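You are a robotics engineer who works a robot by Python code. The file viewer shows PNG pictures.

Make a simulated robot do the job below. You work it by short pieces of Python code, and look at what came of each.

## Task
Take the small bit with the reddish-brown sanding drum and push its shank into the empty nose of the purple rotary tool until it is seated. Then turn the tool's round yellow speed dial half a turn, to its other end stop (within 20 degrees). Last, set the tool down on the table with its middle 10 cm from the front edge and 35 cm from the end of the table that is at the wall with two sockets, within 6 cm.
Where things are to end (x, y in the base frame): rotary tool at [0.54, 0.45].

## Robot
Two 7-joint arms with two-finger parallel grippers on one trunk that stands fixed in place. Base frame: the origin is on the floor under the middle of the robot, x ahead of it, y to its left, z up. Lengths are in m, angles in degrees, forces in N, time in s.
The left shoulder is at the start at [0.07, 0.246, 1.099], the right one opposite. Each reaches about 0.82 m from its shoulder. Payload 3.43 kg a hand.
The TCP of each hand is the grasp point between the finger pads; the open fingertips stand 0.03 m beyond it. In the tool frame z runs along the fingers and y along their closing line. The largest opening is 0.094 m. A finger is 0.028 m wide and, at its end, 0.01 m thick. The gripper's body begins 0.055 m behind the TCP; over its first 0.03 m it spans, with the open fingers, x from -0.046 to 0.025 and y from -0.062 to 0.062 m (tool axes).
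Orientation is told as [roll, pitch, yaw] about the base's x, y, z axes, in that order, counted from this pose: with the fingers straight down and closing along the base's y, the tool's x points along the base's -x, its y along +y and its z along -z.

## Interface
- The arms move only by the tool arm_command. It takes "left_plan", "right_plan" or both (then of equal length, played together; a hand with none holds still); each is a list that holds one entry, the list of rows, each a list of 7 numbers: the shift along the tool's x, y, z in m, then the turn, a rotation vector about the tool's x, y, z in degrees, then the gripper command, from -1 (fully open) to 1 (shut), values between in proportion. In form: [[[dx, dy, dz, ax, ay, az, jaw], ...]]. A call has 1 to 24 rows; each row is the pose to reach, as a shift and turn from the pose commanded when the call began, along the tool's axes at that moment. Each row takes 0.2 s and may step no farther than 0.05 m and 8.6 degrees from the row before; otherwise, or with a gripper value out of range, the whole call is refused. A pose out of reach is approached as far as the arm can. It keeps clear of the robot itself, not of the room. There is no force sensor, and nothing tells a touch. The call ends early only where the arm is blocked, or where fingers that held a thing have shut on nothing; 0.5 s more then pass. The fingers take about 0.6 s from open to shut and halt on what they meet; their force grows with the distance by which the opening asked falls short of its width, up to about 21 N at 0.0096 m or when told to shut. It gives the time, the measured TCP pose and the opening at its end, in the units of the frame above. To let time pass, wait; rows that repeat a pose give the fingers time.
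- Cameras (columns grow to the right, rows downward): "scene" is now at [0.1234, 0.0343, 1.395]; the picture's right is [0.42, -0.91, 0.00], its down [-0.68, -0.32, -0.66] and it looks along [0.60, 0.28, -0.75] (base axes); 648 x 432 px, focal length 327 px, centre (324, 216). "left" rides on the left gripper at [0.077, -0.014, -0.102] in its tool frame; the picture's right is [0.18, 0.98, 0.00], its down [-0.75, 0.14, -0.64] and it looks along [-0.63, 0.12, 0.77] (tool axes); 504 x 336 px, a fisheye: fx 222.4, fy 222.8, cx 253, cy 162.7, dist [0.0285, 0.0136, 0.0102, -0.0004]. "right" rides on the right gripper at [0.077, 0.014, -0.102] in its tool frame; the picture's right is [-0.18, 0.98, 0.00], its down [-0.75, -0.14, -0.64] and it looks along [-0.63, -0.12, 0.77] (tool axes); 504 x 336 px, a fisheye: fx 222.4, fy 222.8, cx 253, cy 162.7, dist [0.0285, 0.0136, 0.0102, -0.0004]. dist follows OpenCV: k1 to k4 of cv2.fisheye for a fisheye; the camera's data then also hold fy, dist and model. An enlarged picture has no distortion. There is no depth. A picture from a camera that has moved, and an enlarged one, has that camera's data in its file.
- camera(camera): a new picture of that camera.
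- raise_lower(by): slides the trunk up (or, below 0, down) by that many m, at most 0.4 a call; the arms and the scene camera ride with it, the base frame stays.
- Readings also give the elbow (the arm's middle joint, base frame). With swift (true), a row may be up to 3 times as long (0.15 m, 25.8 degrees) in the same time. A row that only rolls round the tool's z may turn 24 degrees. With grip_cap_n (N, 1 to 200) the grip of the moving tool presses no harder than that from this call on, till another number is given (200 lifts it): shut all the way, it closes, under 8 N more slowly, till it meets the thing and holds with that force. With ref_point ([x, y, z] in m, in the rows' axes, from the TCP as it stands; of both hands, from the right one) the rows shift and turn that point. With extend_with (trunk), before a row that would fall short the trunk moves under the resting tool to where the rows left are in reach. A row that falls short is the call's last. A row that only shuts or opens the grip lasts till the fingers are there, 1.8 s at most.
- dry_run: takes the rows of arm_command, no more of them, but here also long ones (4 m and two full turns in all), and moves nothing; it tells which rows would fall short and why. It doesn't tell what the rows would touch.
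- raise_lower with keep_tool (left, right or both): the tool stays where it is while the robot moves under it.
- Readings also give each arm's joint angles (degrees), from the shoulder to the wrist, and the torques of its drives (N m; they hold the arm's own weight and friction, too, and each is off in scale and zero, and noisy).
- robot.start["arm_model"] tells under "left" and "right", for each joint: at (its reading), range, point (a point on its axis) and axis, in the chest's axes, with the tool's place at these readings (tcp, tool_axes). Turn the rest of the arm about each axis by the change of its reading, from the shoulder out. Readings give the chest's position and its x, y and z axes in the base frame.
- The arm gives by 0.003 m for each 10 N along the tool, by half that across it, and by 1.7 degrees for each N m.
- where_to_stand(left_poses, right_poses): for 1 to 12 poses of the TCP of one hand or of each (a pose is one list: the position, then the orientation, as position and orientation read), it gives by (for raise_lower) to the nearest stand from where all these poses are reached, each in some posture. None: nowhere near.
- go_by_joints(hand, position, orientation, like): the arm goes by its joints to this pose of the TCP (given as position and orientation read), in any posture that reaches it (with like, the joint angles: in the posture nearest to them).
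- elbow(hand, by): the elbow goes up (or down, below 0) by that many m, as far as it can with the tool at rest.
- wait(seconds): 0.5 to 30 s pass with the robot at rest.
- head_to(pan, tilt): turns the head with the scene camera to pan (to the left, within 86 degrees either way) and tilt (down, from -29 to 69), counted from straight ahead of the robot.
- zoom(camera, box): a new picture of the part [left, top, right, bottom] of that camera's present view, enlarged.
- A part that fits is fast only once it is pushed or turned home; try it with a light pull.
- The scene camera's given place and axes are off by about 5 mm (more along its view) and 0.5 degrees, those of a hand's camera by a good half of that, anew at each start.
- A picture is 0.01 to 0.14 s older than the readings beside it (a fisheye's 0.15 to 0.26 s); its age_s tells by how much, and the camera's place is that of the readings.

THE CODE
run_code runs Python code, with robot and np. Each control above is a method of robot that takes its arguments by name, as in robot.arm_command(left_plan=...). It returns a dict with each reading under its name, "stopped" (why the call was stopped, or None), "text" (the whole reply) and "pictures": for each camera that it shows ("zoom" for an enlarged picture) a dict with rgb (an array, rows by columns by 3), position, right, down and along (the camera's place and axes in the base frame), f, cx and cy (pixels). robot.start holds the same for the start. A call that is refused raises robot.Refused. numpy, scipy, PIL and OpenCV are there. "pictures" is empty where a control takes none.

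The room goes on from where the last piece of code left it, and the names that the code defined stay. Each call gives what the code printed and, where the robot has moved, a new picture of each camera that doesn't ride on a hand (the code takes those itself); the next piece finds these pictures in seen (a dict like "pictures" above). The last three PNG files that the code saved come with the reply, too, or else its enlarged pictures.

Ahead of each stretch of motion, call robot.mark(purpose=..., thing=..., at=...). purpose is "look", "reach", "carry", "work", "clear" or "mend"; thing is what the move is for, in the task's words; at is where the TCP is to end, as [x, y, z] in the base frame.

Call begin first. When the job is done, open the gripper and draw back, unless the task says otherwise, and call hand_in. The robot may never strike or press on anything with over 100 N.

Request:
begin()

```text
The code runs in /workdir/runs/start0.
clock: 0.0
left_position: [0.3706, 0.4005, 0.9791]
left_orientation: [0.0, 0.0, 0.0]
left_opening: 0.0938
left_joint angles: [165.3, -7.1, -31.9, 124.6, 33.4, -56.0, -27.7]
left_joint torques: [13.99, -3.93, -2.64, -6.3, -0.06, -0.11, -0.08]
left_elbow: [0.1673, 0.2295, 1.3698]
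right_position: [0.2916, 0.0348, 0.9735]
right_orientation: [0.0, 0.0, 0.0]
right_opening: 0.0943
right_joint angles: [133.5, 11.4, 71.6, 120.4, 104.6, 76.3, -107.9]
right_joint torques: [10.31, 4.75, 6.61, -4.32, 0.07, -0.05, -0.05]
right_elbow: [0.2858, -0.2748, 1.2904]
trunk travel left (down, up): [-0.679, 0.161]
chest position: [0.0, 0.0008, 1.098]
chest axes: [[1.0, 0.0, -0.0001], [0.0, 1.0, -0.0001], [0.0001, 0.0001, 1.0]]
head pan, tilt: [24.9, 48.4]
at 0 s; pictures: scene
```

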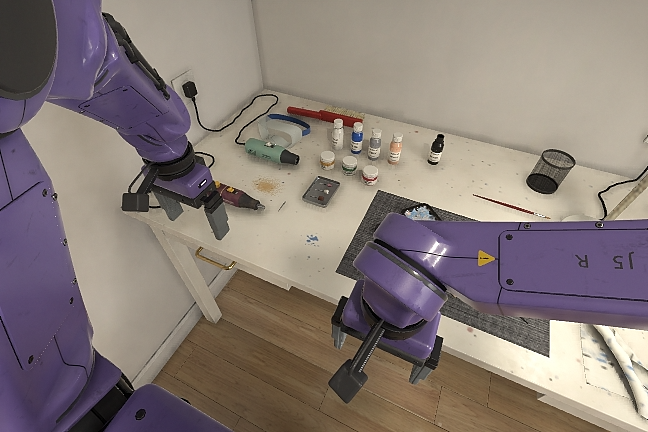

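```python
print(robot.start['text'])
print(robot.start['arm_model'])
from PIL import Image
def save(p,name,scale=1):
    im=Image.fromarray(np.asarray(p['rgb']).astype(np.uint8))
    if scale!=1: im=im.resize((int(im.width*scale),int(im.height*scale)),Image.LANCZOS)
    im.save(name)
z=robot.zoom(camera='scene',box=[180,130,360,250])
print({k:v for k,v in z['pictures']['zoom'].items() if k!='rgb'}, z['pictures']['zoom']['rgb'].shape)
save(z['pictures']['zoom'],'a.png')
l=robot.camera(camera='left'); save(l['pictures']['left'],'b.png',2)
r=robot.camera(camera='right'); save(r['pictures']['right'],'c.png',2)
print({k:v for k,v in l['pictures']['left'].items() if k!='rgb'})
```

```text
clock: 0.0
left_position: [0.3706, 0.4005, 0.9791]
left_orientation: [0.0, 0.0, 0.0]
left_opening: 0.0938
left_joint angles: [165.3, -7.1, -31.9, 124.6, 33.4, -56.0, -27.7]
left_joint torques: [13.99, -3.93, -2.64, -6.3, -0.06, -0.11, -0.08]
left_elbow: [0.1673, 0.2295, 1.3698]
right_position: [0.2916, 0.0348, 0.9735]
right_orientation: [0.0, 0.0, 0.0]
right_opening: 0.0943
right_joint angles: [133.5, 11.4, 71.6, 120.4, 104.6, 76.3, -107.9]
right_joint torques: [10.31, 4.75, 6.61, -4.32, 0.07, -0.05, -0.05]
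right_elbow: [0.2858, -0.2748, 1.2904]
trunk travel left (down, up): [-0.679, 0.161]
chest position: [0.0, 0.0008, 1.098]
chest axes: [[1.0, 0.0, -0.0001], [0.0, 1.0, -0.0001], [0.0001, 0.0001, 1.0]]
head pan, tilt: [24.9, 48.4]
{'left': {'at': [165.3, -7.11, -31.94, 124.55, 33.43, -55.97, -27.72], 'range': [[-66.0, 170.0], [-23.0, 147.0], [-147.0, 147.0], [2.0, 144.0], [-164.0, 164.0], [-164.0, 164.0], [-172.0, 172.0]], 'point': [[0.0699, 0.177, 0.0001], [0.0699, 0.2462, 0.0001], [0.0918, 0.2354, 0.0835], [0.1676, 0.2259, 0.2735], [0.2464, 0.2855, 0.2227], [0.3708, 0.3998, 0.0704], [0.3708, 0.3998, 0.0154]], 'axis': [[0.0, -1.0, -0.0001], [-0.9673, 0.0, 0.2537], [-0.2518, 0.1238, -0.9598], [-0.485, 0.8421, 0.2359], [-0.5469, -0.5026, 0.6696], [0.4025, -0.7666, 0.5004], [-0.0005, 0.0001, 1.0]], 'slides': [False, False, False, False, False, False, False], 'tcp': [0.3709, 0.3998, -0.1196], 'tool_axes': [[-1.0, 0.0, -0.0005], [0.0, 1.0, -0.0001], [0.0005, -0.0001, -1.0]]}, 'right': {'at': [133.55, 11.39, 71.62, 120.41, 104.6, 76.28, -107.93], 'range': [[-66.0, 170.0], [-23.0, 147.0], [-147.0, 147.0], [2.0, 144.0], [-164.0, 164.0], [-164.0, 164.0], [-172.0, 172.0]], 'point': [[0.0699, -0.1772, 0.0001], [0.0699, -0.2464, 0.0001], [0.1316, -0.2636, 0.0587], [0.2861, -0.276, 0.1927], [0.3036, -0.1705, 0.1627], [0.2911, 0.0347, 0.0654], [0.2911, 0.0347, 0.0104]], 'axis': [[0.0, -1.0, -0.0001], [0.689, 0.0001, -0.7247], [0.7104, -0.1976, 0.6755], [-0.6087, 0.3091, 0.7307], [-0.0551, 0.9023, -0.4276], [-0.8237, 0.2669, -0.5003], [0.0003, 0.0005, -1.0]], 'slides': [False, False, False, False, False, False, False], 'tcp': [0.2912, 0.0348, -0.1246], 'tool_axes': [[-1.0, 0.0002, -0.0003], [0.0002, 1.0, 0.0005], [0.0003, 0.0005, -1.0]]}}
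{'position': array([0.1234, 0.0343, 1.395 ]), 'right': array([ 0.4217, -0.9067,  0.    ]), 'down': array([-0.6777, -0.3152, -0.6644]), 'along': array([ 0.6024,  0.2801, -0.7474]), 'f': 1177.6, 'cx': 518.4, 'cy': 309.6, 'age_s': 0.051} (432, 648, 3)
{'position': array([0.2943, 0.3858, 1.0809]), 'right': array([-0.1854,  0.9827,  0.0016]), 'down': array([0.7534, 0.1411, 0.6423]), 'along': array([ 0.6308,  0.1202, -0.7665]), 'f': 222.4, 'cx': 253.0, 'cy': 162.7, 'fy': 222.8, 'dist': array([ 0.0285,  0.0136,  0.0102, -0.0004]), 'model': 'fisheye', 'age_s': 0.211}
at 0 s; pictures: a.png, b.png, c.png
```

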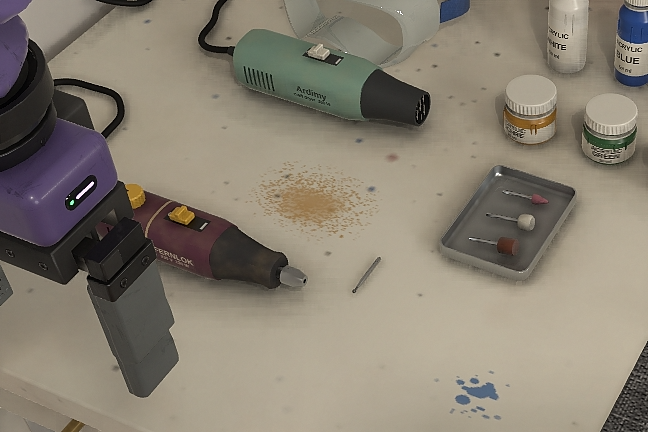

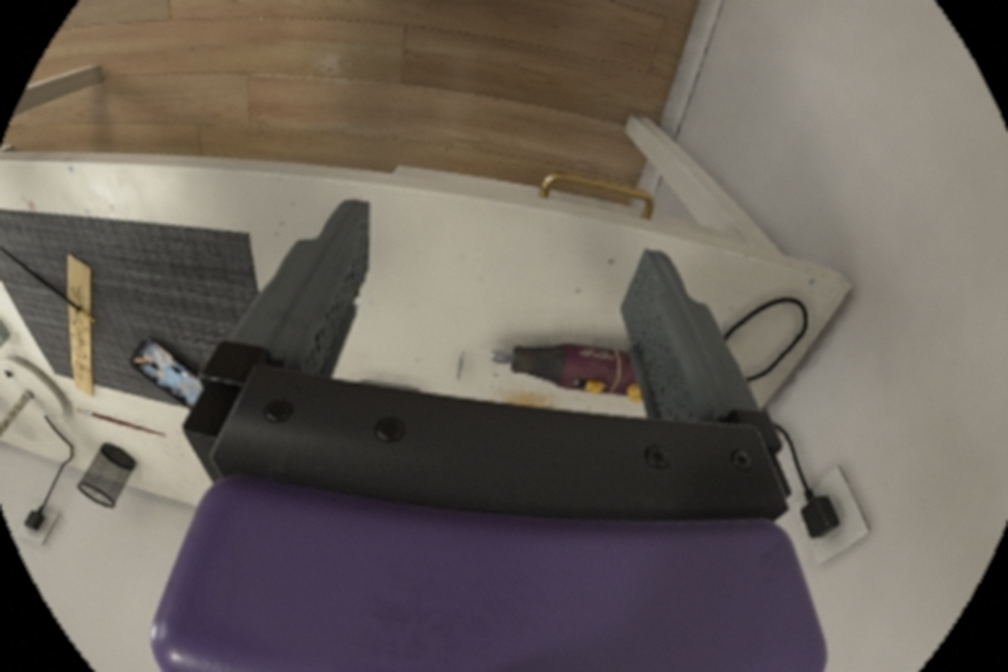

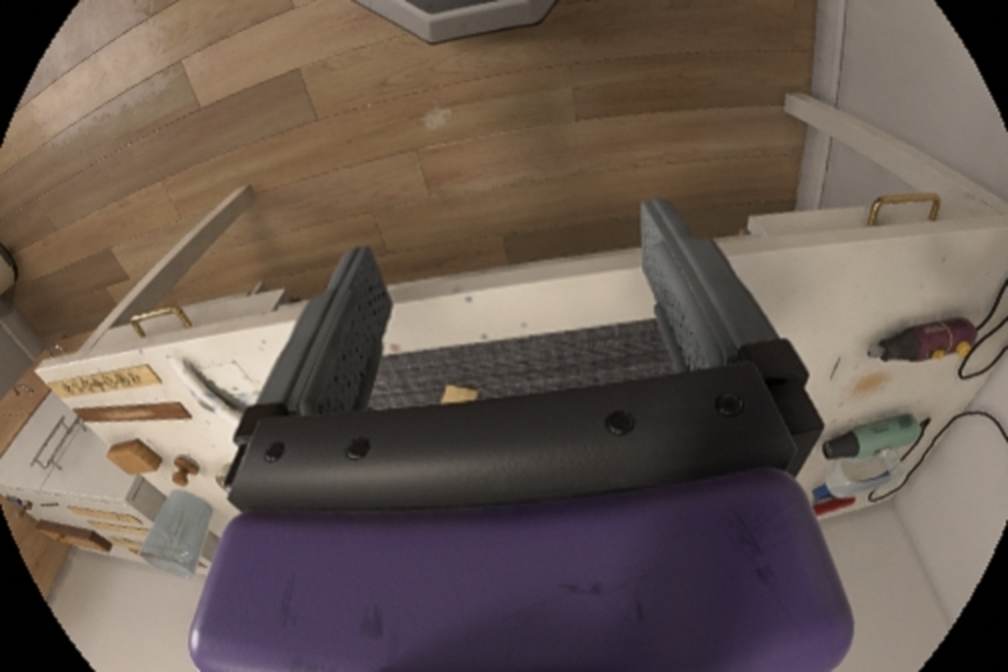

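```python
import cv2
from scipy.spatial.transform import Rotation as Rot
def ray(p,u,v):
    if p.get('model')=='fisheye':
        K=np.array([[p['f'],0,p['cx']],[0,p['fy'],p['cy']],[0,0,1.]])
        x,y=cv2.fisheye.undistortPoints(np.array([[[u,v]]],float),K,np.array(p['dist'],float))[0,0]
    else:
        x=(u-p['cx'])/p['f']; y=(v-p['cy'])/p.get('fy',p['f'])
    d=np.array(p['along'])+x*np.array(p['right'])+y*np.array(p['down'])
    return np.array(p['position'],float), d/np.linalg.norm(d)
def onz(p,u,v,z):
    o,d=ray(p,u,v); return o+d*(z-o[2])/d[2]
def tri(*rays):
    A=np.zeros((3,3));b=np.zeros(3)
    for o,d in rays:
        M=np.eye(3)-np.outer(d,d);A+=M;b+=M@o
    x=np.linalg.solve(A,b)
    return x,[round(float(np.linalg.norm(np.cross(x-o,d))),4) for o,d in rays]
def proj(p,X):
    X=np.array(X,float)-np.array(p['position'])
    c=np.array([X@np.array(p['right']),X@np.array(p['down']),X@np.array(p['along'])])
    if p.get('model')=='fisheye':
        r=np.hypot(c[0],c[1]);th=np.arctan2(r,c[2]);k=p['dist']
        td=th*(1+k[0]*th**2+k[1]*th**4+k[2]*th**6+k[3]*th**8)
        return np.array([p['cx']+p['f']*td*c[0]/r,p['cy']+p['fy']*td*c[1]/r])
    return np.array([p['cx']+p['f']*c[0]/c[2],p['cy']+p.get('fy',p['f'])*c[1]/c[2]])
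def Z(cam,box):
    return robot.zoom(camera=cam,box=[int(round(b)) for b in box])['pictures']['zoom']
np.set_printoptions(precision=4,suppress=True)
S0=robot.camera(camera='scene')['pictures']['scene']
L0=l['pictures']['left'];R0=r['pictures']['right']
zt=Z('scene',[294,172,348,208]); save(zt,'a.png',2)
zn=Z('scene',[205,172,280,222]); save(zn,'b.png',2)
zl=Z('left',[220,145,340,225]); save(zl,'c.png',2)
print(zl['rgb'].shape,{k:v for k,v in zl.items() if k!='rgb'})
```

```text
(504, 504, 3) {'position': array([0.2943, 0.3858, 1.0809]), 'right': array([-0.1854,  0.9827,  0.0016]), 'down': array([0.7534, 0.1411, 0.6423]), 'along': array([ 0.6308,  0.1202, -0.7665]), 'f': 878.3, 'cx': 134.4, 'cy': 156.4, 'age_s': 0.211}
at 0 s; pictures: a.png, b.png, c.png
```

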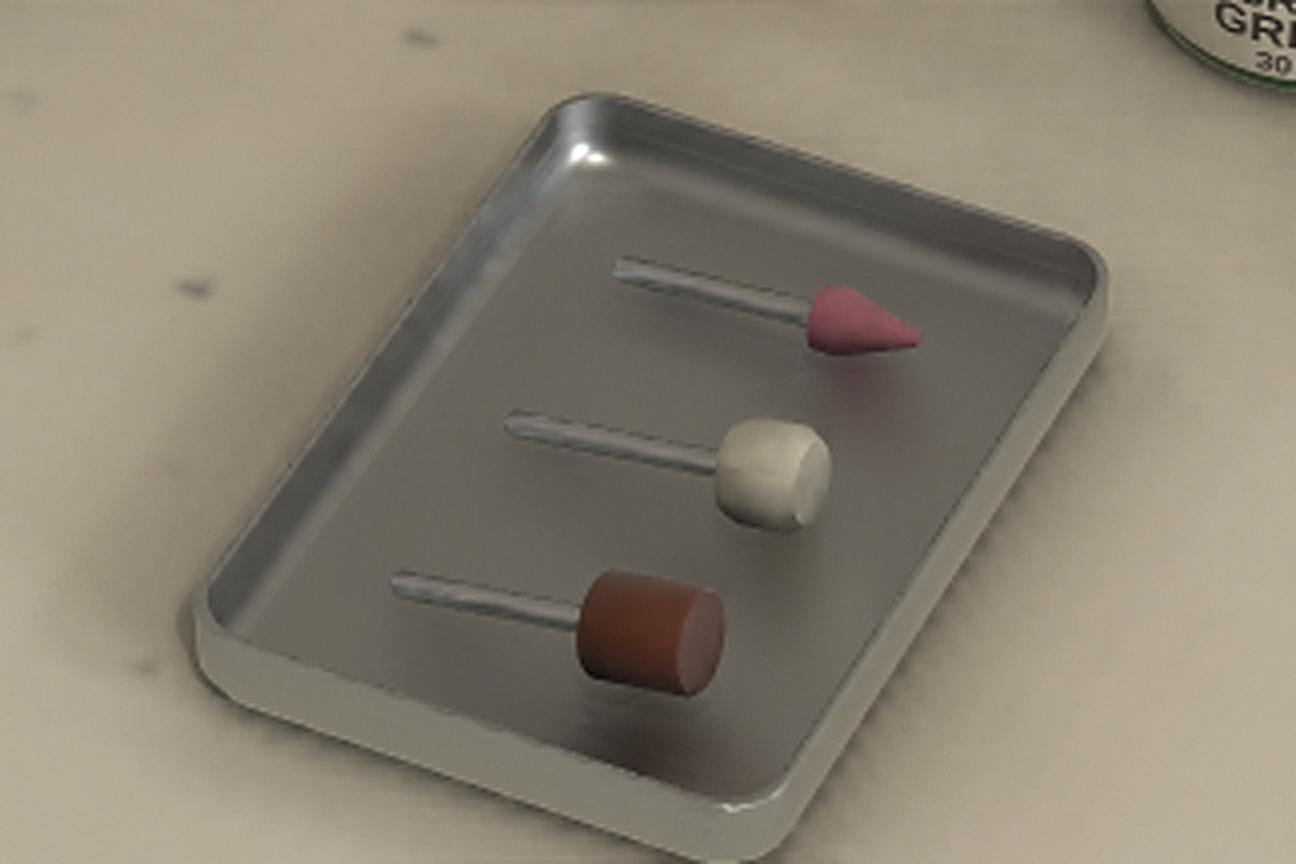

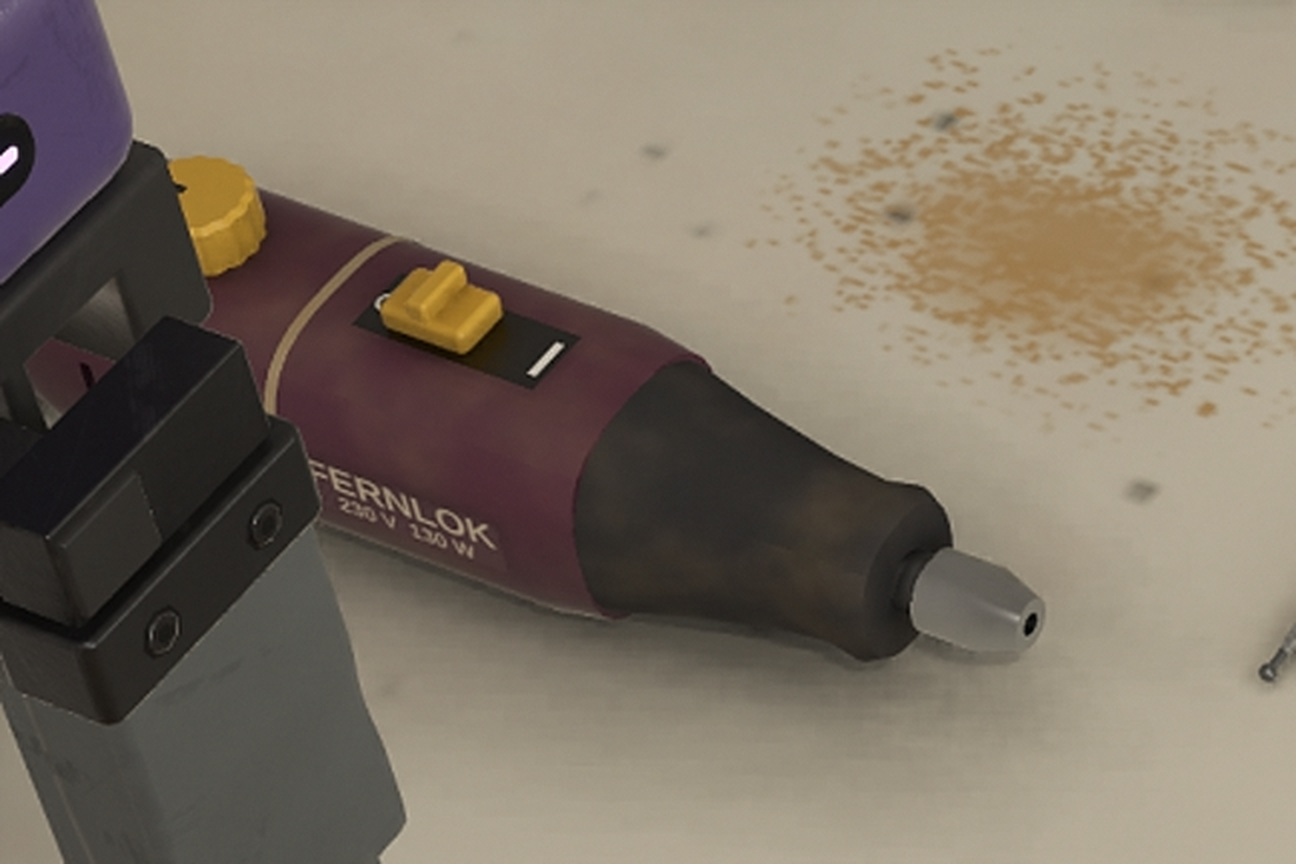

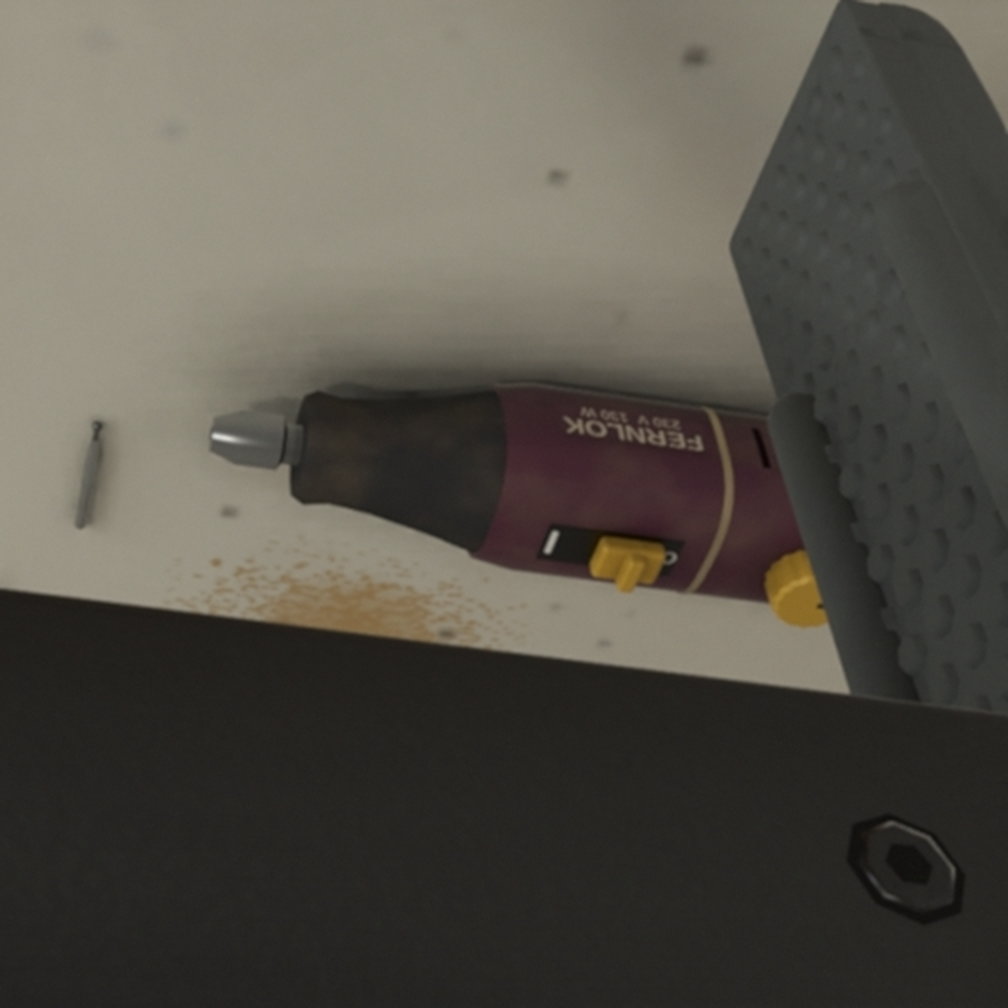

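```python
def T2(pa,a,pb,b,sa=2,sb=2):
    return tri(ray(pa,(a[0]+.5)/sa-.5,(a[1]+.5)/sa-.5),ray(pb,(b[0]+.5)/sb-.5,(b[1]+.5)/sb-.5))
for n,a,b in [('spot',(1141,490),(229,511)),('spot2',(900,213),(447,633)),('spot3',(654,152),(603,643)),('orange',(1207,408),(216,562)),('burr',(1268,673),(97,426)),('nose',(1031,623),(210,436)),('I',(546,358),(551,542)),('dial',(200,190),(806,603))]:
    print(n,T2(zn,a,zl,b))
zr=Z('right',[420,135,504,205]); save(zr,'a.png',2)
zr2=Z('right',[380,100,504,280]); save(zr2,'b.png',2)
zs=Z('scene',[100,60,330,260]); save(zs,'c.png',2)
```

```text
spot (array([0.6443, 0.4405, 0.7404]), [0.0022, 0.0022])
spot2 (array([0.6845, 0.5129, 0.7397]), [0.0025, 0.0025])
spot3 (array([0.6787, 0.5589, 0.741 ]), [0.0027, 0.0027])
orange (array([0.6646, 0.4401, 0.7412]), [0.0024, 0.0024])
burr (array([0.6171, 0.4004, 0.7419]), [0.0023, 0.0023])
nose (array([0.5958, 0.4277, 0.762 ]), [0.0024, 0.0024])
I (array([0.5969, 0.5136, 0.7823]), [0.0024, 0.0024])
dial (array([0.5983, 0.5784, 0.791 ]), [0.0023, 0.0023])
at 0 s; pictures: a.png, b.png, c.png
```

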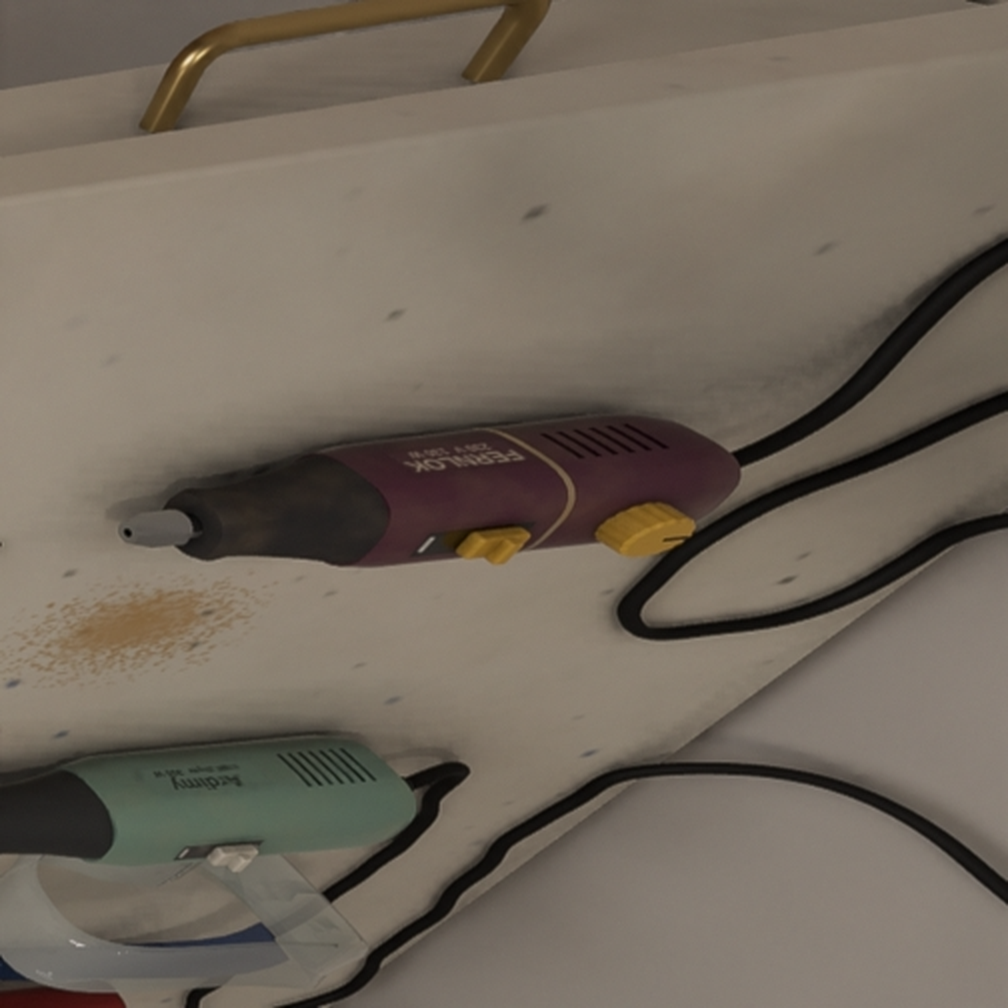

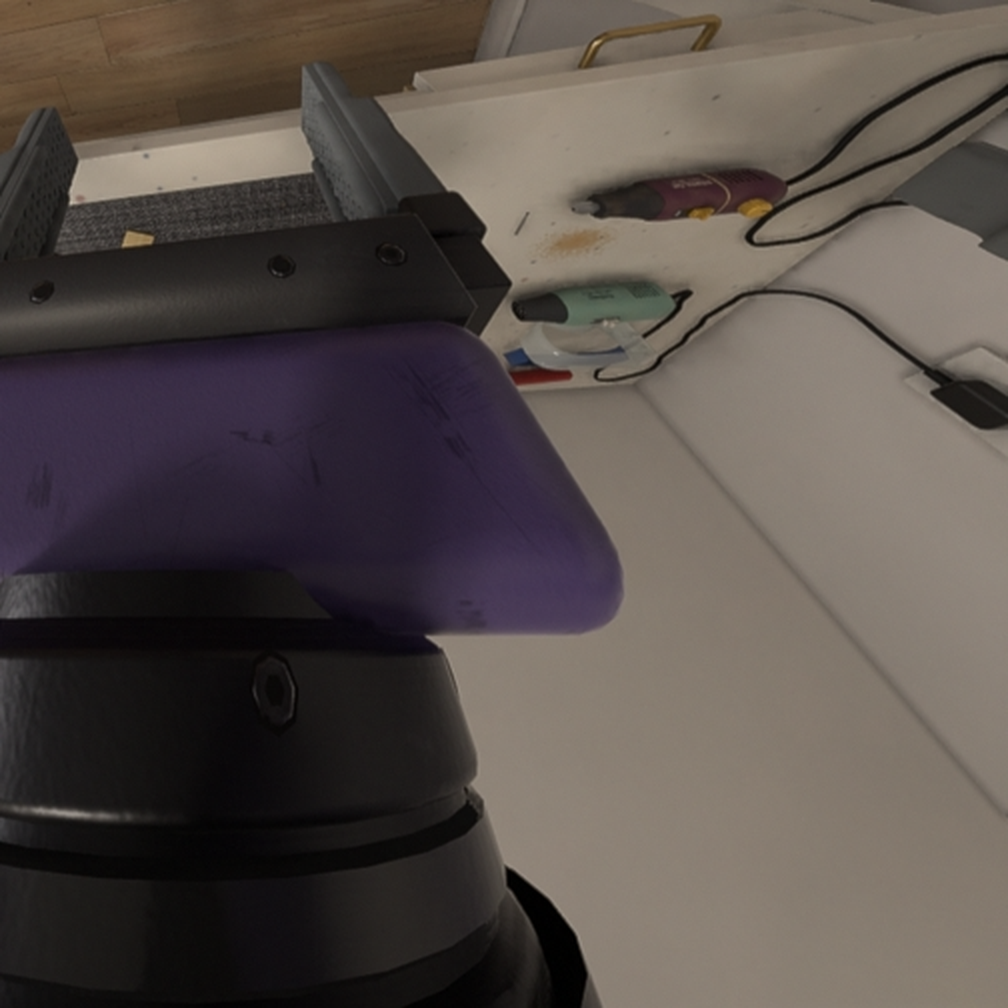

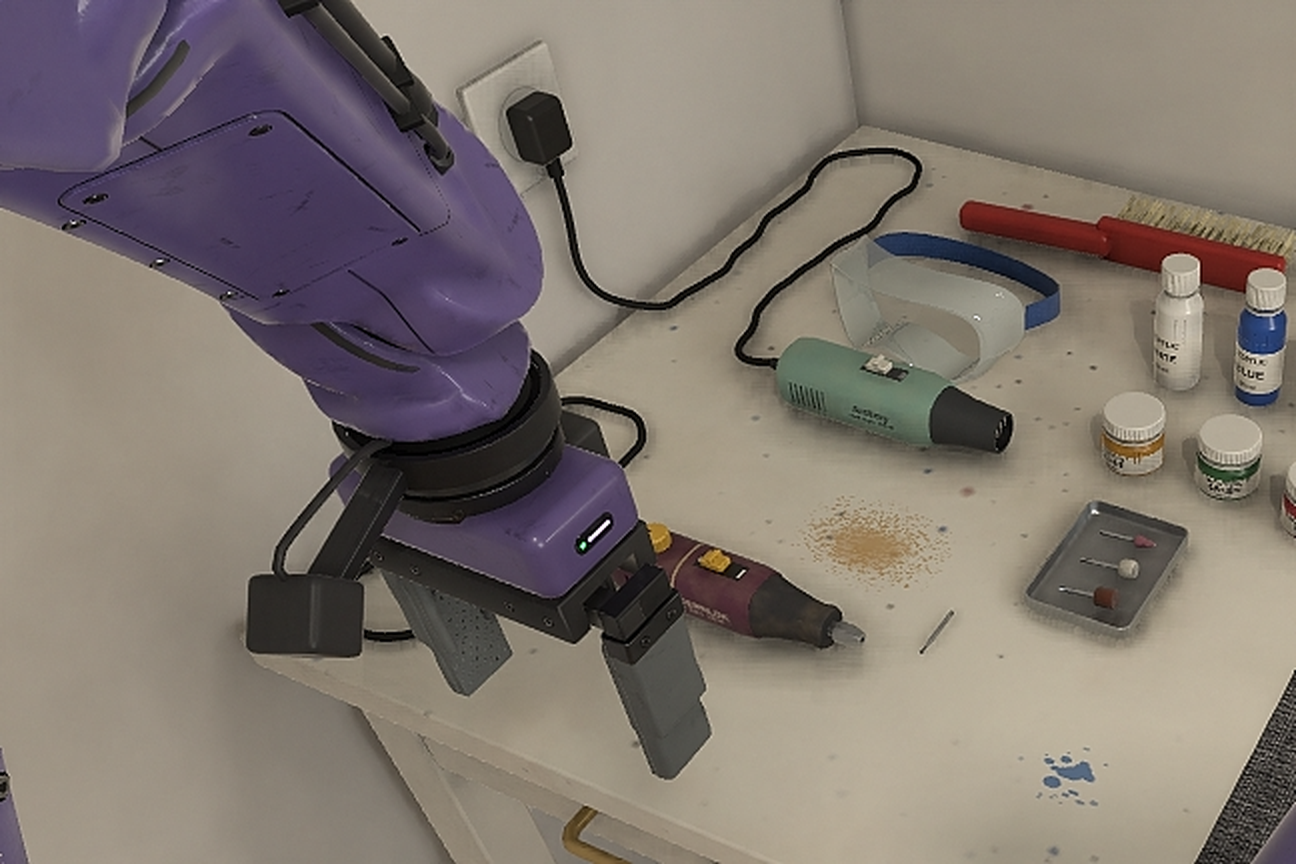

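```python
def P(p,a,z,s=2): return onz(p,(a[0]+.5)/s-.5,(a[1]+.5)/s-.5,z)
for n,a,z in [('tip',(392,582),0.743),('drum back',(600,625),0.7475),('drum face',(701,642),0.749),('white',(772,475),0.748),('white tip',(507,422),0.743),('pink',(840,320),.746),
  ('rim near L',(240,645),0.75),('rim near R',(690,803),0.75),('rim right near',(800,770),.75),('rim right far',(1095,310),.75),('rim left near',(205,590),.75),('rim left far',(545,120),.75),('rim far L',(640,100),.75),('base near L',(240,700),.74),('base near R',(690,858),.74)]:
    print(n,P(zt,a,z))
for n,a,b in [('nose',(1031,623),(128,532)),('I',(546,358),(428,545)),('spot2',(900,213),(207,613))]:
    print(n,T2(zn,a,zr,b))
for n,a,b in [('s',(695,56),(535,212)),('s',(557,177),(394,315)),('I',(551,542),(428,545)),('spot2',(447,633),(207,613))]:
    print(n,T2(zl,a,zr,b))
print('rear',P(zr,(738,462),0.762),'dial',P(zr,(655,540),0.793),P(zr,(688,537),0.793))
print('edge',P(zs,(250,655),.74),P(zs,(740,858),.74),P(zs,(862,127),.74))
print('cord',[P(zr2,a,.743) for a in [(830,150),(900,95),(1000,58),(960,125),(850,180),(750,235),(830,232)]])
for h in ['left','right']:
  for pose in ([0.69,0.31,0.775,0,0,90],[0.69,0.31,0.775,0,0,-90],[0.596,0.40,0.787,0,0,90],[0.597,0.578,0.815,0,0,0],[0.597,0.52,0.78,0,0,90]):
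    try: print(h,pose,robot.where_to_stand(**{h+'_poses':[pose]})['text'])
    except Exception as e: print(e)
```

```text
tip [0.7002 0.3451 0.743 ]
drum back [0.7001 0.3179 0.7475]
drum face [0.7012 0.3055 0.749 ]
white [0.7307 0.31   0.748 ]
white tip [0.7303 0.3447 0.743 ]
pink [0.7604 0.3146 0.746 ]
rim near L [0.6775 0.353  0.75  ]
rim near R [0.6766 0.2953 0.75  ]
rim right near [0.6866 0.2862 0.75  ]
rim right far [0.771  0.2858 0.75  ]
rim left near [0.6837 0.3608 0.75  ]
rim left far [0.7739 0.3606 0.75  ]
rim far L [0.7821 0.3515 0.75  ]
base near L [0.6781 0.3538 0.74  ]
base near R [0.6774 0.2957 0.74  ]
nose (array([0.5834, 0.4165, 0.7763]), [0.0011, 0.0011])
I (array([0.5838, 0.4987, 0.7977]), [0.0014, 0.0014])
spot2 (array([0.6689, 0.4979, 0.756 ]), [0.0013, 0.0013])
s (array([0.4809, 0.5171, 0.7462]), [0.0014, 0.0014])
s (array([0.5188, 0.4968, 0.7454]), [0.0015, 0.0015])
I (array([0.5962, 0.5131, 0.7879]), [0.0013, 0.0013])
spot2 (array([0.6851, 0.5132, 0.7439]), [0.0014, 0.0014])
rear [0.6042 0.6432 0.762 ] dial [0.6039 0.5852 0.793 ] [0.6044 0.5958 0.793 ]
edge [0.436  0.7815 0.74  ] [0.4386 0.4134 0.74  ] [1.177  0.7926 0.74  ]
cord [array([0.5792, 0.6843, 0.743 ]), array([0.5152, 0.6934, 0.743 ]), array([0.4878, 0.7451, 0.743 ]), array([0.5669, 0.7865, 0.743 ]), array([0.6327, 0.7433, 0.743 ]), array([0.7189, 0.7012, 0.743 ]), array([0.7313, 0.7975, 0.743 ])]
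left [0.69, 0.31, 0.775, 0, 0, 90] by: None
left [0.69, 0.31, 0.775, 0, 0, -90] by: None
left [0.596, 0.4, 0.787, 0, 0, 90] by: -0.1
left [0.597, 0.578, 0.815, 0, 0, 0] by: None
left [0.597, 0.52, 0.78, 0, 0, 90] by: -0.1
right [0.69, 0.31, 0.775, 0, 0, 90] by: None
right [0.69, 0.31, 0.775, 0, 0, -90] by: None
right [0.596, 0.4, 0.787, 0, 0, 90] by: None
right [0.597, 0.578, 0.815, 0, 0, 0] by: None
right [0.597, 0.52, 0.78, 0, 0, 90] by: None
at 0 s; pictures: scene
```

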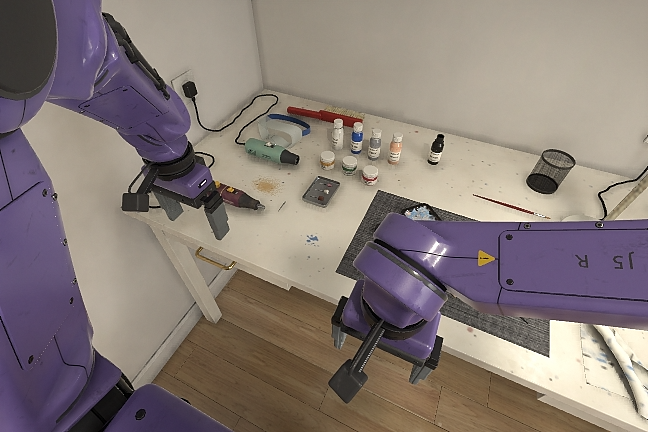

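```python
AM=robot.start['arm_model']
R_DOWN=np.diag([-1.,1,-1])
def rpy2R(o): return Rot.from_euler('xyz',o,degrees=True).as_matrix()@R_DOWN
def R2rpy(R): return Rot.from_matrix(R@R_DOWN.T).as_euler('xyz',degrees=True)
def fk(h,q,cz=1.098,pts=False):
    m=AM[h];R=np.eye(3);t=np.zeros(3);ps=[];axs=[]
    for i in range(7):
        a=np.array(m['axis'][i]);a/=np.linalg.norm(a);p=np.array(m['point'][i])
        ps.append(R@p+t+[0,0.0008,cz]);axs.append(R@a)
        Ri=Rot.from_rotvec(a*np.radians(q[i]-m['at'][i])).as_matrix()
        t=R@(p-Ri@p)+t;R=R@Ri
    pos=R@np.array(m['tcp'])+t+[0,0.0008,cz];RR=R@np.array(m['tool_axes']).T
    return (pos,RR,np.array(ps),np.array(axs)) if pts else (pos,RR)
for h in AM:
    m=AM[h];ps=np.array(m['point']);ax=np.array(m['axis']);ax/=np.linalg.norm(ax,axis=1)[:,None]
    sh=tri(*[(ps[i],ax[i]) for i in range(3)]);wr=tri(*[(ps[i],ax[i]) for i in range(4,7)])
    print(h,sh,wr,[round(np.degrees(np.arccos(ax[i]@ax[i+1])),1) for i in range(6)])
    for q4 in (2,10,20,30,40):
        q=list(m['at']);q[3]=q4;p,R,pp,_=fk(h,q,0,True);print(q4,np.linalg.norm(pp[5]-pp[1]))
def Rax(ax,deg): 
    ax=np.array(ax,float);return Rot.from_rotvec(ax/np.linalg.norm(ax)*np.radians(deg)).as_matrix()
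def wts(h,*poses):
    return robot.where_to_stand(**{h+'_poses':[list(map(float,p))+list(map(float,R2rpy(R))) for p,R in poses]})['text']
for yaw in (90,-90):
  for t in (2,4,6,8,10,14):
    R=Rax([0,1,0],-t)@rpy2R([0,0,yaw])
    print(yaw,t,R[:,0],wts('left',(np.array([0.701,0.312,0.748])-0.026*R[:,2],R)))
```

```text
left (array([0.0699, 0.2462, 0.0001]), [0.0, 0.0, 0.0]) (array([0.3708, 0.3998, 0.0704]), [0.0, 0.0, 0.0]) [np.float64(90.0), np.float64(90.0), np.float64(90.0), np.float64(90.0), np.float64(60.0), np.float64(60.0)]
2 0.6249890923076827
10 0.6268507216385985
20 0.624905439691705
30 0.6182288817886141
40 0.6068726714696004
right (array([ 0.0699, -0.2464,  0.0001]), [0.0, 0.0, 0.0]) (array([0.2911, 0.0347, 0.0654]), [0.0, 0.0, 0.0]) [np.float64(90.0), np.float64(90.0), np.float64(90.0), np.float64(90.0), np.float64(60.0), np.float64(60.0)]
2 0.6249781120693383
10 0.6268408245260012
20 0.6248969260946969
30 0.618221774205825
40 0.6068669801437628
90 2 [-0. -1. -0.] by: None
90 4 [-0. -1. -0.] by: None
90 6 [-0. -1. -0.] by: None
90 8 [-0. -1. -0.] by: None
90 10 [-0. -1. -0.] by: None
90 14 [-0. -1. -0.] by: -0.1
-90 2 [-0.  1. -0.] by: None
-90 4 [-0.  1. -0.] by: None
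-90 6 [-0.  1. -0.] by: None
-90 8 [-0.  1. -0.] by: None
-90 10 [-0.  1. -0.] by: None
-90 14 [-0.  1. -0.] by: -0.1
at 0 s; pictures: scene
```

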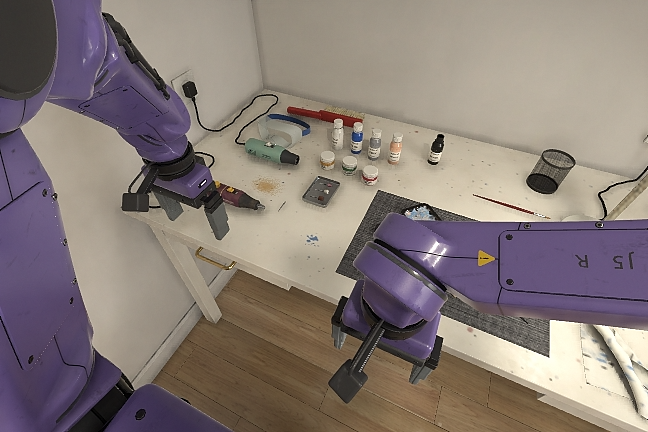

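```python
zc=Z('left',[340,110,460,290]); save(zc,'a.png',2)
zc2=Z('right',[450,100,504,260]); save(zc2,'b.png',2)
def ony(p,a,y,s=2):
    o,d=ray(p,(a[0]+.5)/s-.5,(a[1]+.5)/s-.5); return o+d*(y-o[1])/d[1]
print('plug scene',ony(zs,(540,128),0.78))
print('plug left',ony(L0,(818,515),0.78))
print('plug right',ony(zr2,(970,402),0.78))
```

```text
plug scene [0.79   0.78   0.9223]
plug left [0.6182 0.78   0.9228]
plug right [0.7984 0.78   0.9177]
at 0 s; pictures: a.png, b.png
```

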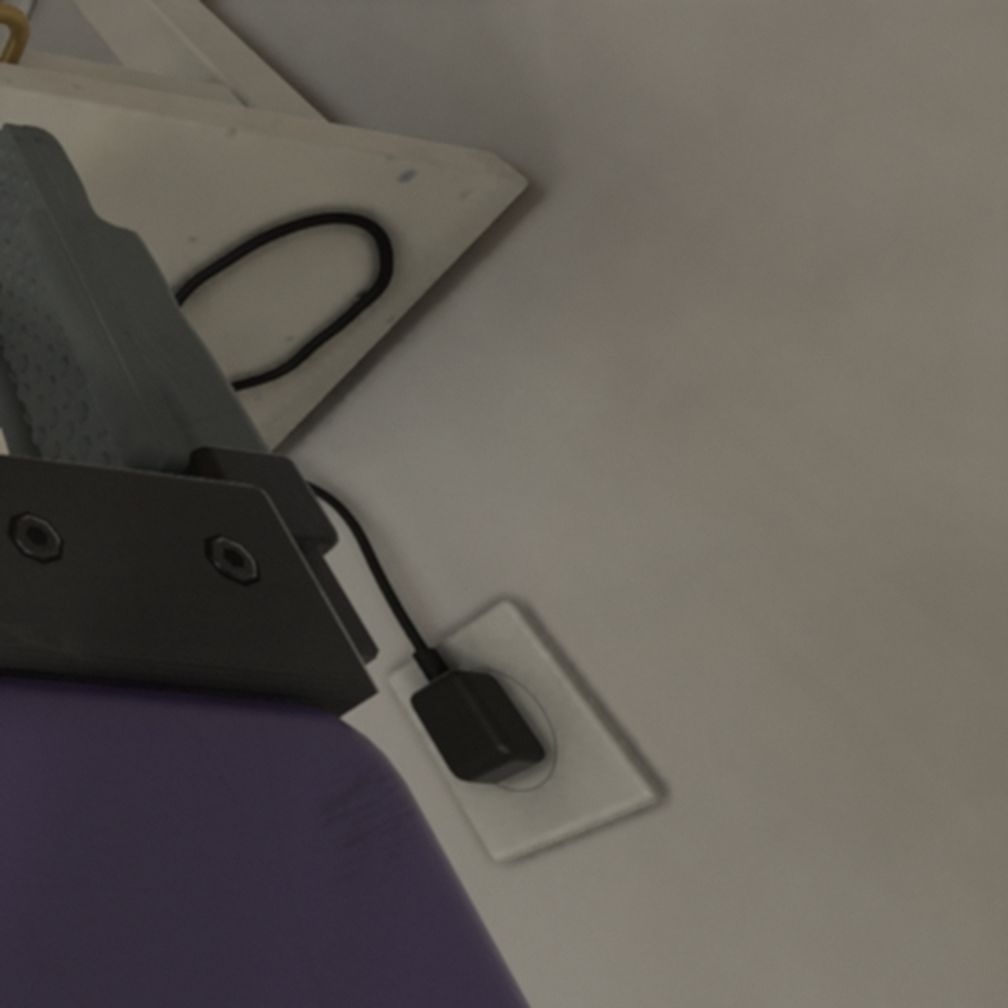

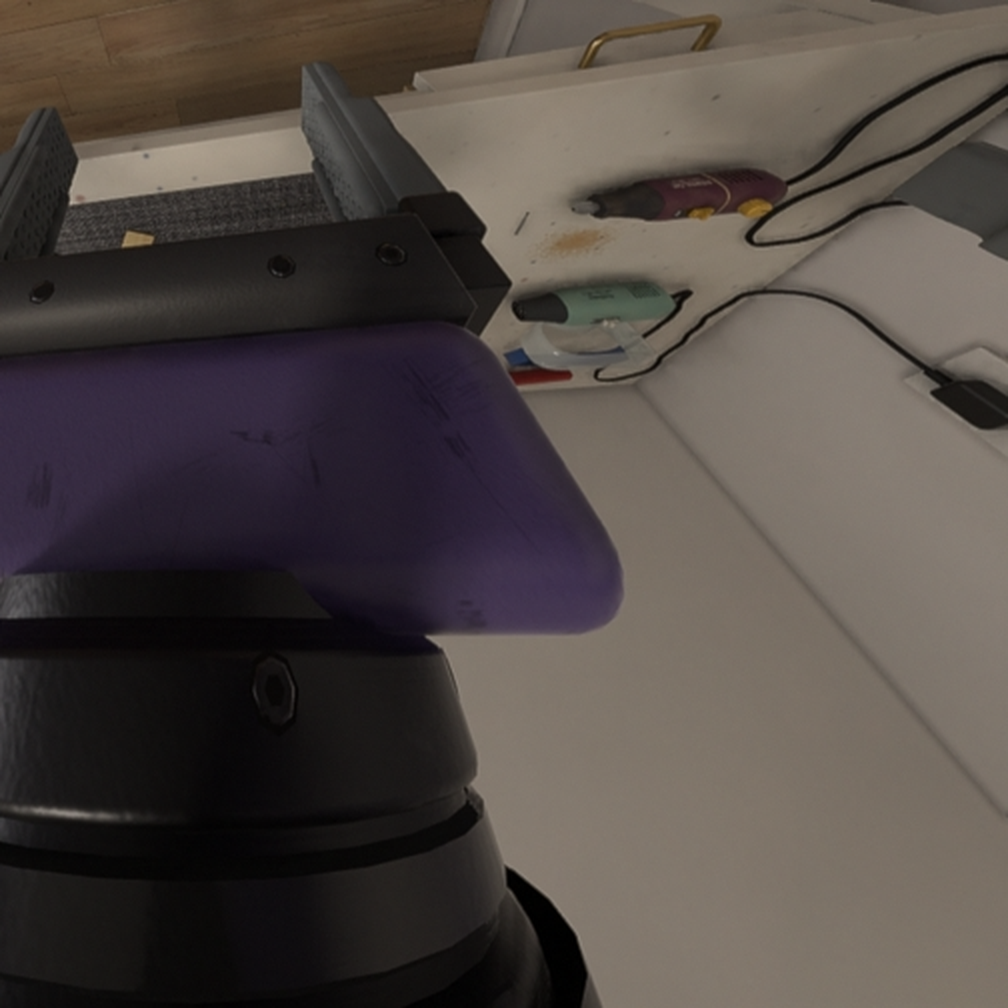

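```python
c=[np.array([0.602,0.638,0.762])]+[P(zr2,a,z) for a,z in [((830,150),.752)]]+[P(zc,a,.744) for a in [(180,298),(260,242),(335,217),(378,232),(385,275),(345,320),(295,365),(238,386)]]+[P(zr2,a,.747) for a in [(850,180),(790,202),(750,232),(765,243),(830,232)]]+[ony(zc,a,.78) for a in [(315,485),(350,520),(430,660)]]
c=np.array(c);print(c,np.linalg.norm(np.diff(c,axis=0),axis=1).sum())
def state():
    return ST
ST=dict(robot.start)
def pose(h,s=None):
    s=s or ST
    return np.array(s[h+'_position'],float),rpy2R(s[h+'_orientation'])
def row(p0,R0,p,R,j):
    return [float(x) for x in R0.T@(np.array(p)-p0)]+[float(x) for x in Rot.from_matrix(R0.T@R).as_rotvec(degrees=True)]+[float(j)]
p0,R0_=pose('left')
for t in (4,6,8,10):
    R=Rax([0,1,0],-t)@rpy2R([0,0,-90])
    d=robot.dry_run(left_plan=[[row(p0,R0_,np.array([0.701,0.312,0.748+.135])-0.026*R[:,2],R,0)]])
    print(t,d['text'],list(d.keys()))
```

```text
[[0.602  0.638  0.762 ]
 [0.5693 0.6671 0.752 ]
 [0.5443 0.6789 0.744 ]
 [0.5018 0.699  0.744 ]
 [0.4806 0.7265 0.744 ]
 [0.485  0.7538 0.744 ]
 [0.5096 0.7765 0.744 ]
 [0.5425 0.7768 0.744 ]
 [0.5797 0.7714 0.744 ]
 [0.6021 0.7491 0.744 ]
 [0.6277 0.735  0.747 ]
 [0.6548 0.6964 0.747 ]
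 [0.7063 0.6891 0.747 ]
 [0.7343 0.724  0.747 ]
 [0.7251 0.7885 0.747 ]
 [0.6195 0.78   0.7976]
 [0.6128 0.78   0.8245]
 [0.6181 0.78   0.8967]] 0.7746213053165227
4 every row is in reach ['stopped', 'text', 'every row is in reach', 'pictures']
6 every row is in reach ['stopped', 'text', 'every row is in reach', 'pictures']
8 every row is in reach ['stopped', 'text', 'every row is in reach', 'pictures']
10 every row is in reach ['stopped', 'text', 'every row is in reach', 'pictures']
at 0 s; pictures: scene
```

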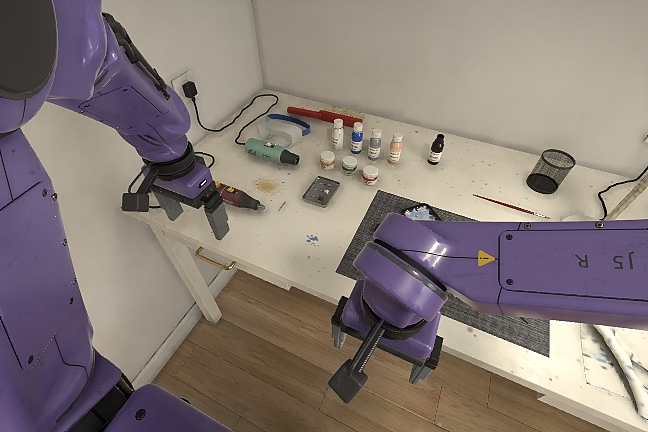

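```python
from scipy.optimize import least_squares
from scipy.spatial.transform import Slerp
def ik(h,p,R,q0,cz,sw=None):
    rg=np.array(AM[h]['range'])
    def f(q):
        pp,RR,ps,_=fk(h,q,cz,True)
        r=[(pp-p)*1000,Rot.from_matrix(RR@R.T).as_rotvec(degrees=True)*5,(q-q0)*0.002]
        if sw is not None: r.append([(swivel(h,ps)-sw)*0.3])
        return np.concatenate(r)
    s=least_squares(f,np.clip(q0,rg[:,0]+.01,rg[:,1]-.01),bounds=(rg[:,0],rg[:,1]))
    return s.x,np.linalg.norm(s.fun[:6])
def swivel(h,ps):
    s,e,w=ps[1],ps[3],ps[5];a=(w-s)/np.linalg.norm(w-s);up=np.array([0,0,1.])-a*a[2];up/=np.linalg.norm(up)
    out=np.cross(up,a)*(1 if h=='left' else -1);v=e-s
    return np.degrees(np.arctan2(v@out,v@up))
def simpath(h,ways,cz,q=None,p=None,R=None):
    q=np.array(ST[h+'_joint angles'],float) if q is None else q
    p,R,ps,_=fk(h,q,cz,True);sw0=swivel(h,ps)
    for n,p1,R1,sw in ways:
        rv=Rot.from_matrix(R1@R.T).as_rotvec()
        for s in np.linspace(0,1,9)[1:]:
            q,e=ik(h,p+(np.array(p1)-p)*s,Rot.from_rotvec(rv*s).as_matrix()@R,q,cz,None if sw is None else sw0+(sw-sw0)*s)
        ps=fk(h,q,cz,True)[2];sw0=swivel(h,ps)
        print(n,np.round(q),'err',round(e,1),'elbow',ps[3].round(2),'sw',round(sw0))
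        p,R=np.array(p1,float),R1
cz=0.963
Rp=Rax([0,1,0],-5)@rpy2R([0,0,-90]); Rh=Rax([1,0,0],-90)@rpy2R([0,0,-90])
Rv=np.array([[0,0,1.],[1,0,0],[0,1,0]]).T
print(Rh,Rv,np.linalg.det(Rv))
for sw in (None,45,90):
  print('sw',sw)
  base=[('tool',[.598,.553,.777],Rp,sw),('hand',[.49,.195,.942],Rh,sw),('bit',[.699,.312,.774],Rp,sw),('ins',[.49,.206,1.10],Rh,sw),('dial',[.49,.235,.915],Rh,sw)]
  simpath('left',base+[('cw90',[.49,.235,.915],Rh@Rax([0,0,1],90),sw),('cw180',[.49,.235,.915],Rh@Rax([0,0,1],180),sw),('cw90',[.49,.235,.915],Rh@Rax([0,0,1],90),sw),('0',[.49,.235,.915],Rh,sw),('ccw90',[.49,.235,.915],Rh@Rax([0,0,1],-90),sw),('ccw180',[.49,.235,.915],Rh@Rax([0,0,1],-180),sw)],cz)
  simpath('right',[('vise',[.49,.17,.98],Rv,sw)],cz)
  simpath('right',[('vise camdown',[.49,.17,.98],Rv@Rax([0,0,1],180),sw)],cz)
```

```text
[[-0.  1.  0.]
 [ 0.  0. -1.]
 [-1. -0. -0.]] [[0. 1. 0.]
 [0. 0. 1.]
 [1. 0. 0.]] 1.0
sw None
tool [120.  31.  -8.  47.  16. -76. -98.] err 0.0 elbow [0.3  0.4  1.06] sw 7
hand [142.  55.  19. 101.  59. -83. -95.] err 0.0 elbow [0.2  0.48 1.08] sw 54
bit [107.   5.  -3.  32.  26. -83. -73.] err 0.0 elbow [0.35 0.28 1.02] sw -1
ins [159.  51.  19.  95.  64. -88. -73.] err 0.0 elbow [0.16 0.47 1.13] sw 57
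dial [140.  56.  14.  97.  61. -91. -95.] err 0.0 elbow [0.2  0.48 1.07] sw 51
cw90 [ 117.   72.   51.   97.   36.  -82. -172.] err 0.0 elbow [0.18 0.52 1.  ] sw 75
cw180 [  66.   38.  147.   48.   35. -164. -172.] err 148.6 elbow [0.3  0.41 0.89] sw 135
cw90 [  40.   69.  142.   97.    6.  -84. -149.] err 0.0 elbow [0.17 0.51 0.89] sw 106
0 [ 53.  73. 126.  97.  13. -82. -65.] err 0.0 elbow [0.17 0.52 0.91] sw 98
ccw90 [ 63.  74. 114.  97.  17. -81.  22.] err 0.0 elbow [0.17 0.52 0.93] sw 94
ccw180 [ 73.  75. 103.  97.  20. -81. 109.] err 0.0 elbow [0.17 0.52 0.94] sw 91
vise [ 86.  21.  97.  92. 155.  24. -79.] err 0.0 elbow [ 0.35 -0.32  0.95] sw 96
vise camdown [ 110.   19.   69.   92.   57.  -30. -115.] err 0.0 elbow [ 0.34 -0.31  1.05] sw 66
sw 45
tool [116.  46.  28.  47. -22. -83. -82.] err 0.0 elbow [0.27 0.45 1.03] sw 45
hand [145.  48.  11. 101.  69. -88. -99.] err 0.0 elbow [0.21 0.46 1.11] sw 45
bit [103.  18.  42.  32. -20. -89. -59.] err 0.0 elbow [0.35 0.32 1.  ] sw 45
ins [163.  42.   9.  95.  77. -95. -76.] err 0.0 elbow [0.16 0.44 1.16] sw 45
dial [142.  51.   9.  97.  68. -94. -97.] err 0.0 elbow [0.21 0.47 1.09] sw 45
cw90 [ 118.   72.   49.   97.   36.  -83. -172.] err 1.3 elbow [0.18 0.52 1.  ] sw 75
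cw180 [  66.   39.  147.   48.   35. -164. -172.] err 148.6 elbow [0.3  0.41 0.89] sw 135
cw90 [ 118.   72.   49.   97.   36.  -83. -172.] err 1.3 elbow [0.18 0.52 1.  ] sw 75
0 [142.  51.   9.  97.  68. -94. -97.] err 0.0 elbow [0.21 0.47 1.09] sw 45
ccw90 [142.  51.   9.  97.  68. -94.  -7.] err 0.0 elbow [0.21 0.47 1.09] sw 45
ccw180 [142.  51.   9.  97.  68. -94.  83.] err 0.0 elbow [0.21 0.47 1.09] sw 45
vise [ 89.  22.  93.  92. 164.  23. -85.] err 1.2 elbow [ 0.35 -0.32  0.96] sw 92
vise camdown [ 125.   10.   52.   92. -116.   45.   33.] err 0.0 elbow [ 0.32 -0.28  1.11] sw 45
sw 90
tool [  91.   56.   90.   47.  -57. -103.  -67.] err 0.0 elbow [0.26 0.47 0.96] sw 90
hand [ 85.  73.  93. 101.  19. -73. -72.] err 0.0 elbow [0.18 0.52 0.95] sw 90
bit [  90.   23.   90.   32.  -59. -103.  -49.] err 0.0 elbow [0.35 0.33 0.96] sw 90
ins [122.  70.  74.  95.  28. -77. -55.] err 0.0 elbow [0.18 0.51 1.02] sw 90
dial [ 75.  75.  99.  97.  21. -81. -71.] err 0.0 elbow [0.17 0.52 0.94] sw 90
cw90 [  75.   75.   99.   97.   21.  -81. -161.] err 0.0 elbow [0.17 0.52 0.94] sw 90
cw180 [  66.   38.  147.   48.   35. -164. -172.] err 148.6 elbow [0.3  0.41 0.89] sw 135
cw90 [  75.   75.   99.   97.   21.  -81. -161.] err 0.0 elbow [0.17 0.52 0.94] sw 90
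0 [ 75.  75.  99.  97.  21. -81. -71.] err 0.0 elbow [0.17 0.52 0.94] sw 90
ccw90 [ 75.  75.  99.  97.  21. -81.  19.] err 0.0 elbow [0.17 0.52 0.94] sw 90
ccw180 [ 75.  75.  99.  97.  21. -81. 109.] err 0.0 elbow [0.17 0.52 0.94] sw 90
vise [ 89.  22.  94.  92. 164.  23. -86.] err 0.1 elbow [ 0.35 -0.32  0.96] sw 93
vise camdown [ 91.  22.  91.  92.   3. -23. -80.] err 0.0 elbow [ 0.35 -0.33  0.97] sw 90
at 0 s; pictures: none, as the robot has not moved
```

```python
save(Z('right',[468,162,496,186]),'a.png',2)
save(Z('scene',[205,174,232,192]),'b.png',2)
```

```text
at 0 s; pictures: a.png, b.png
```

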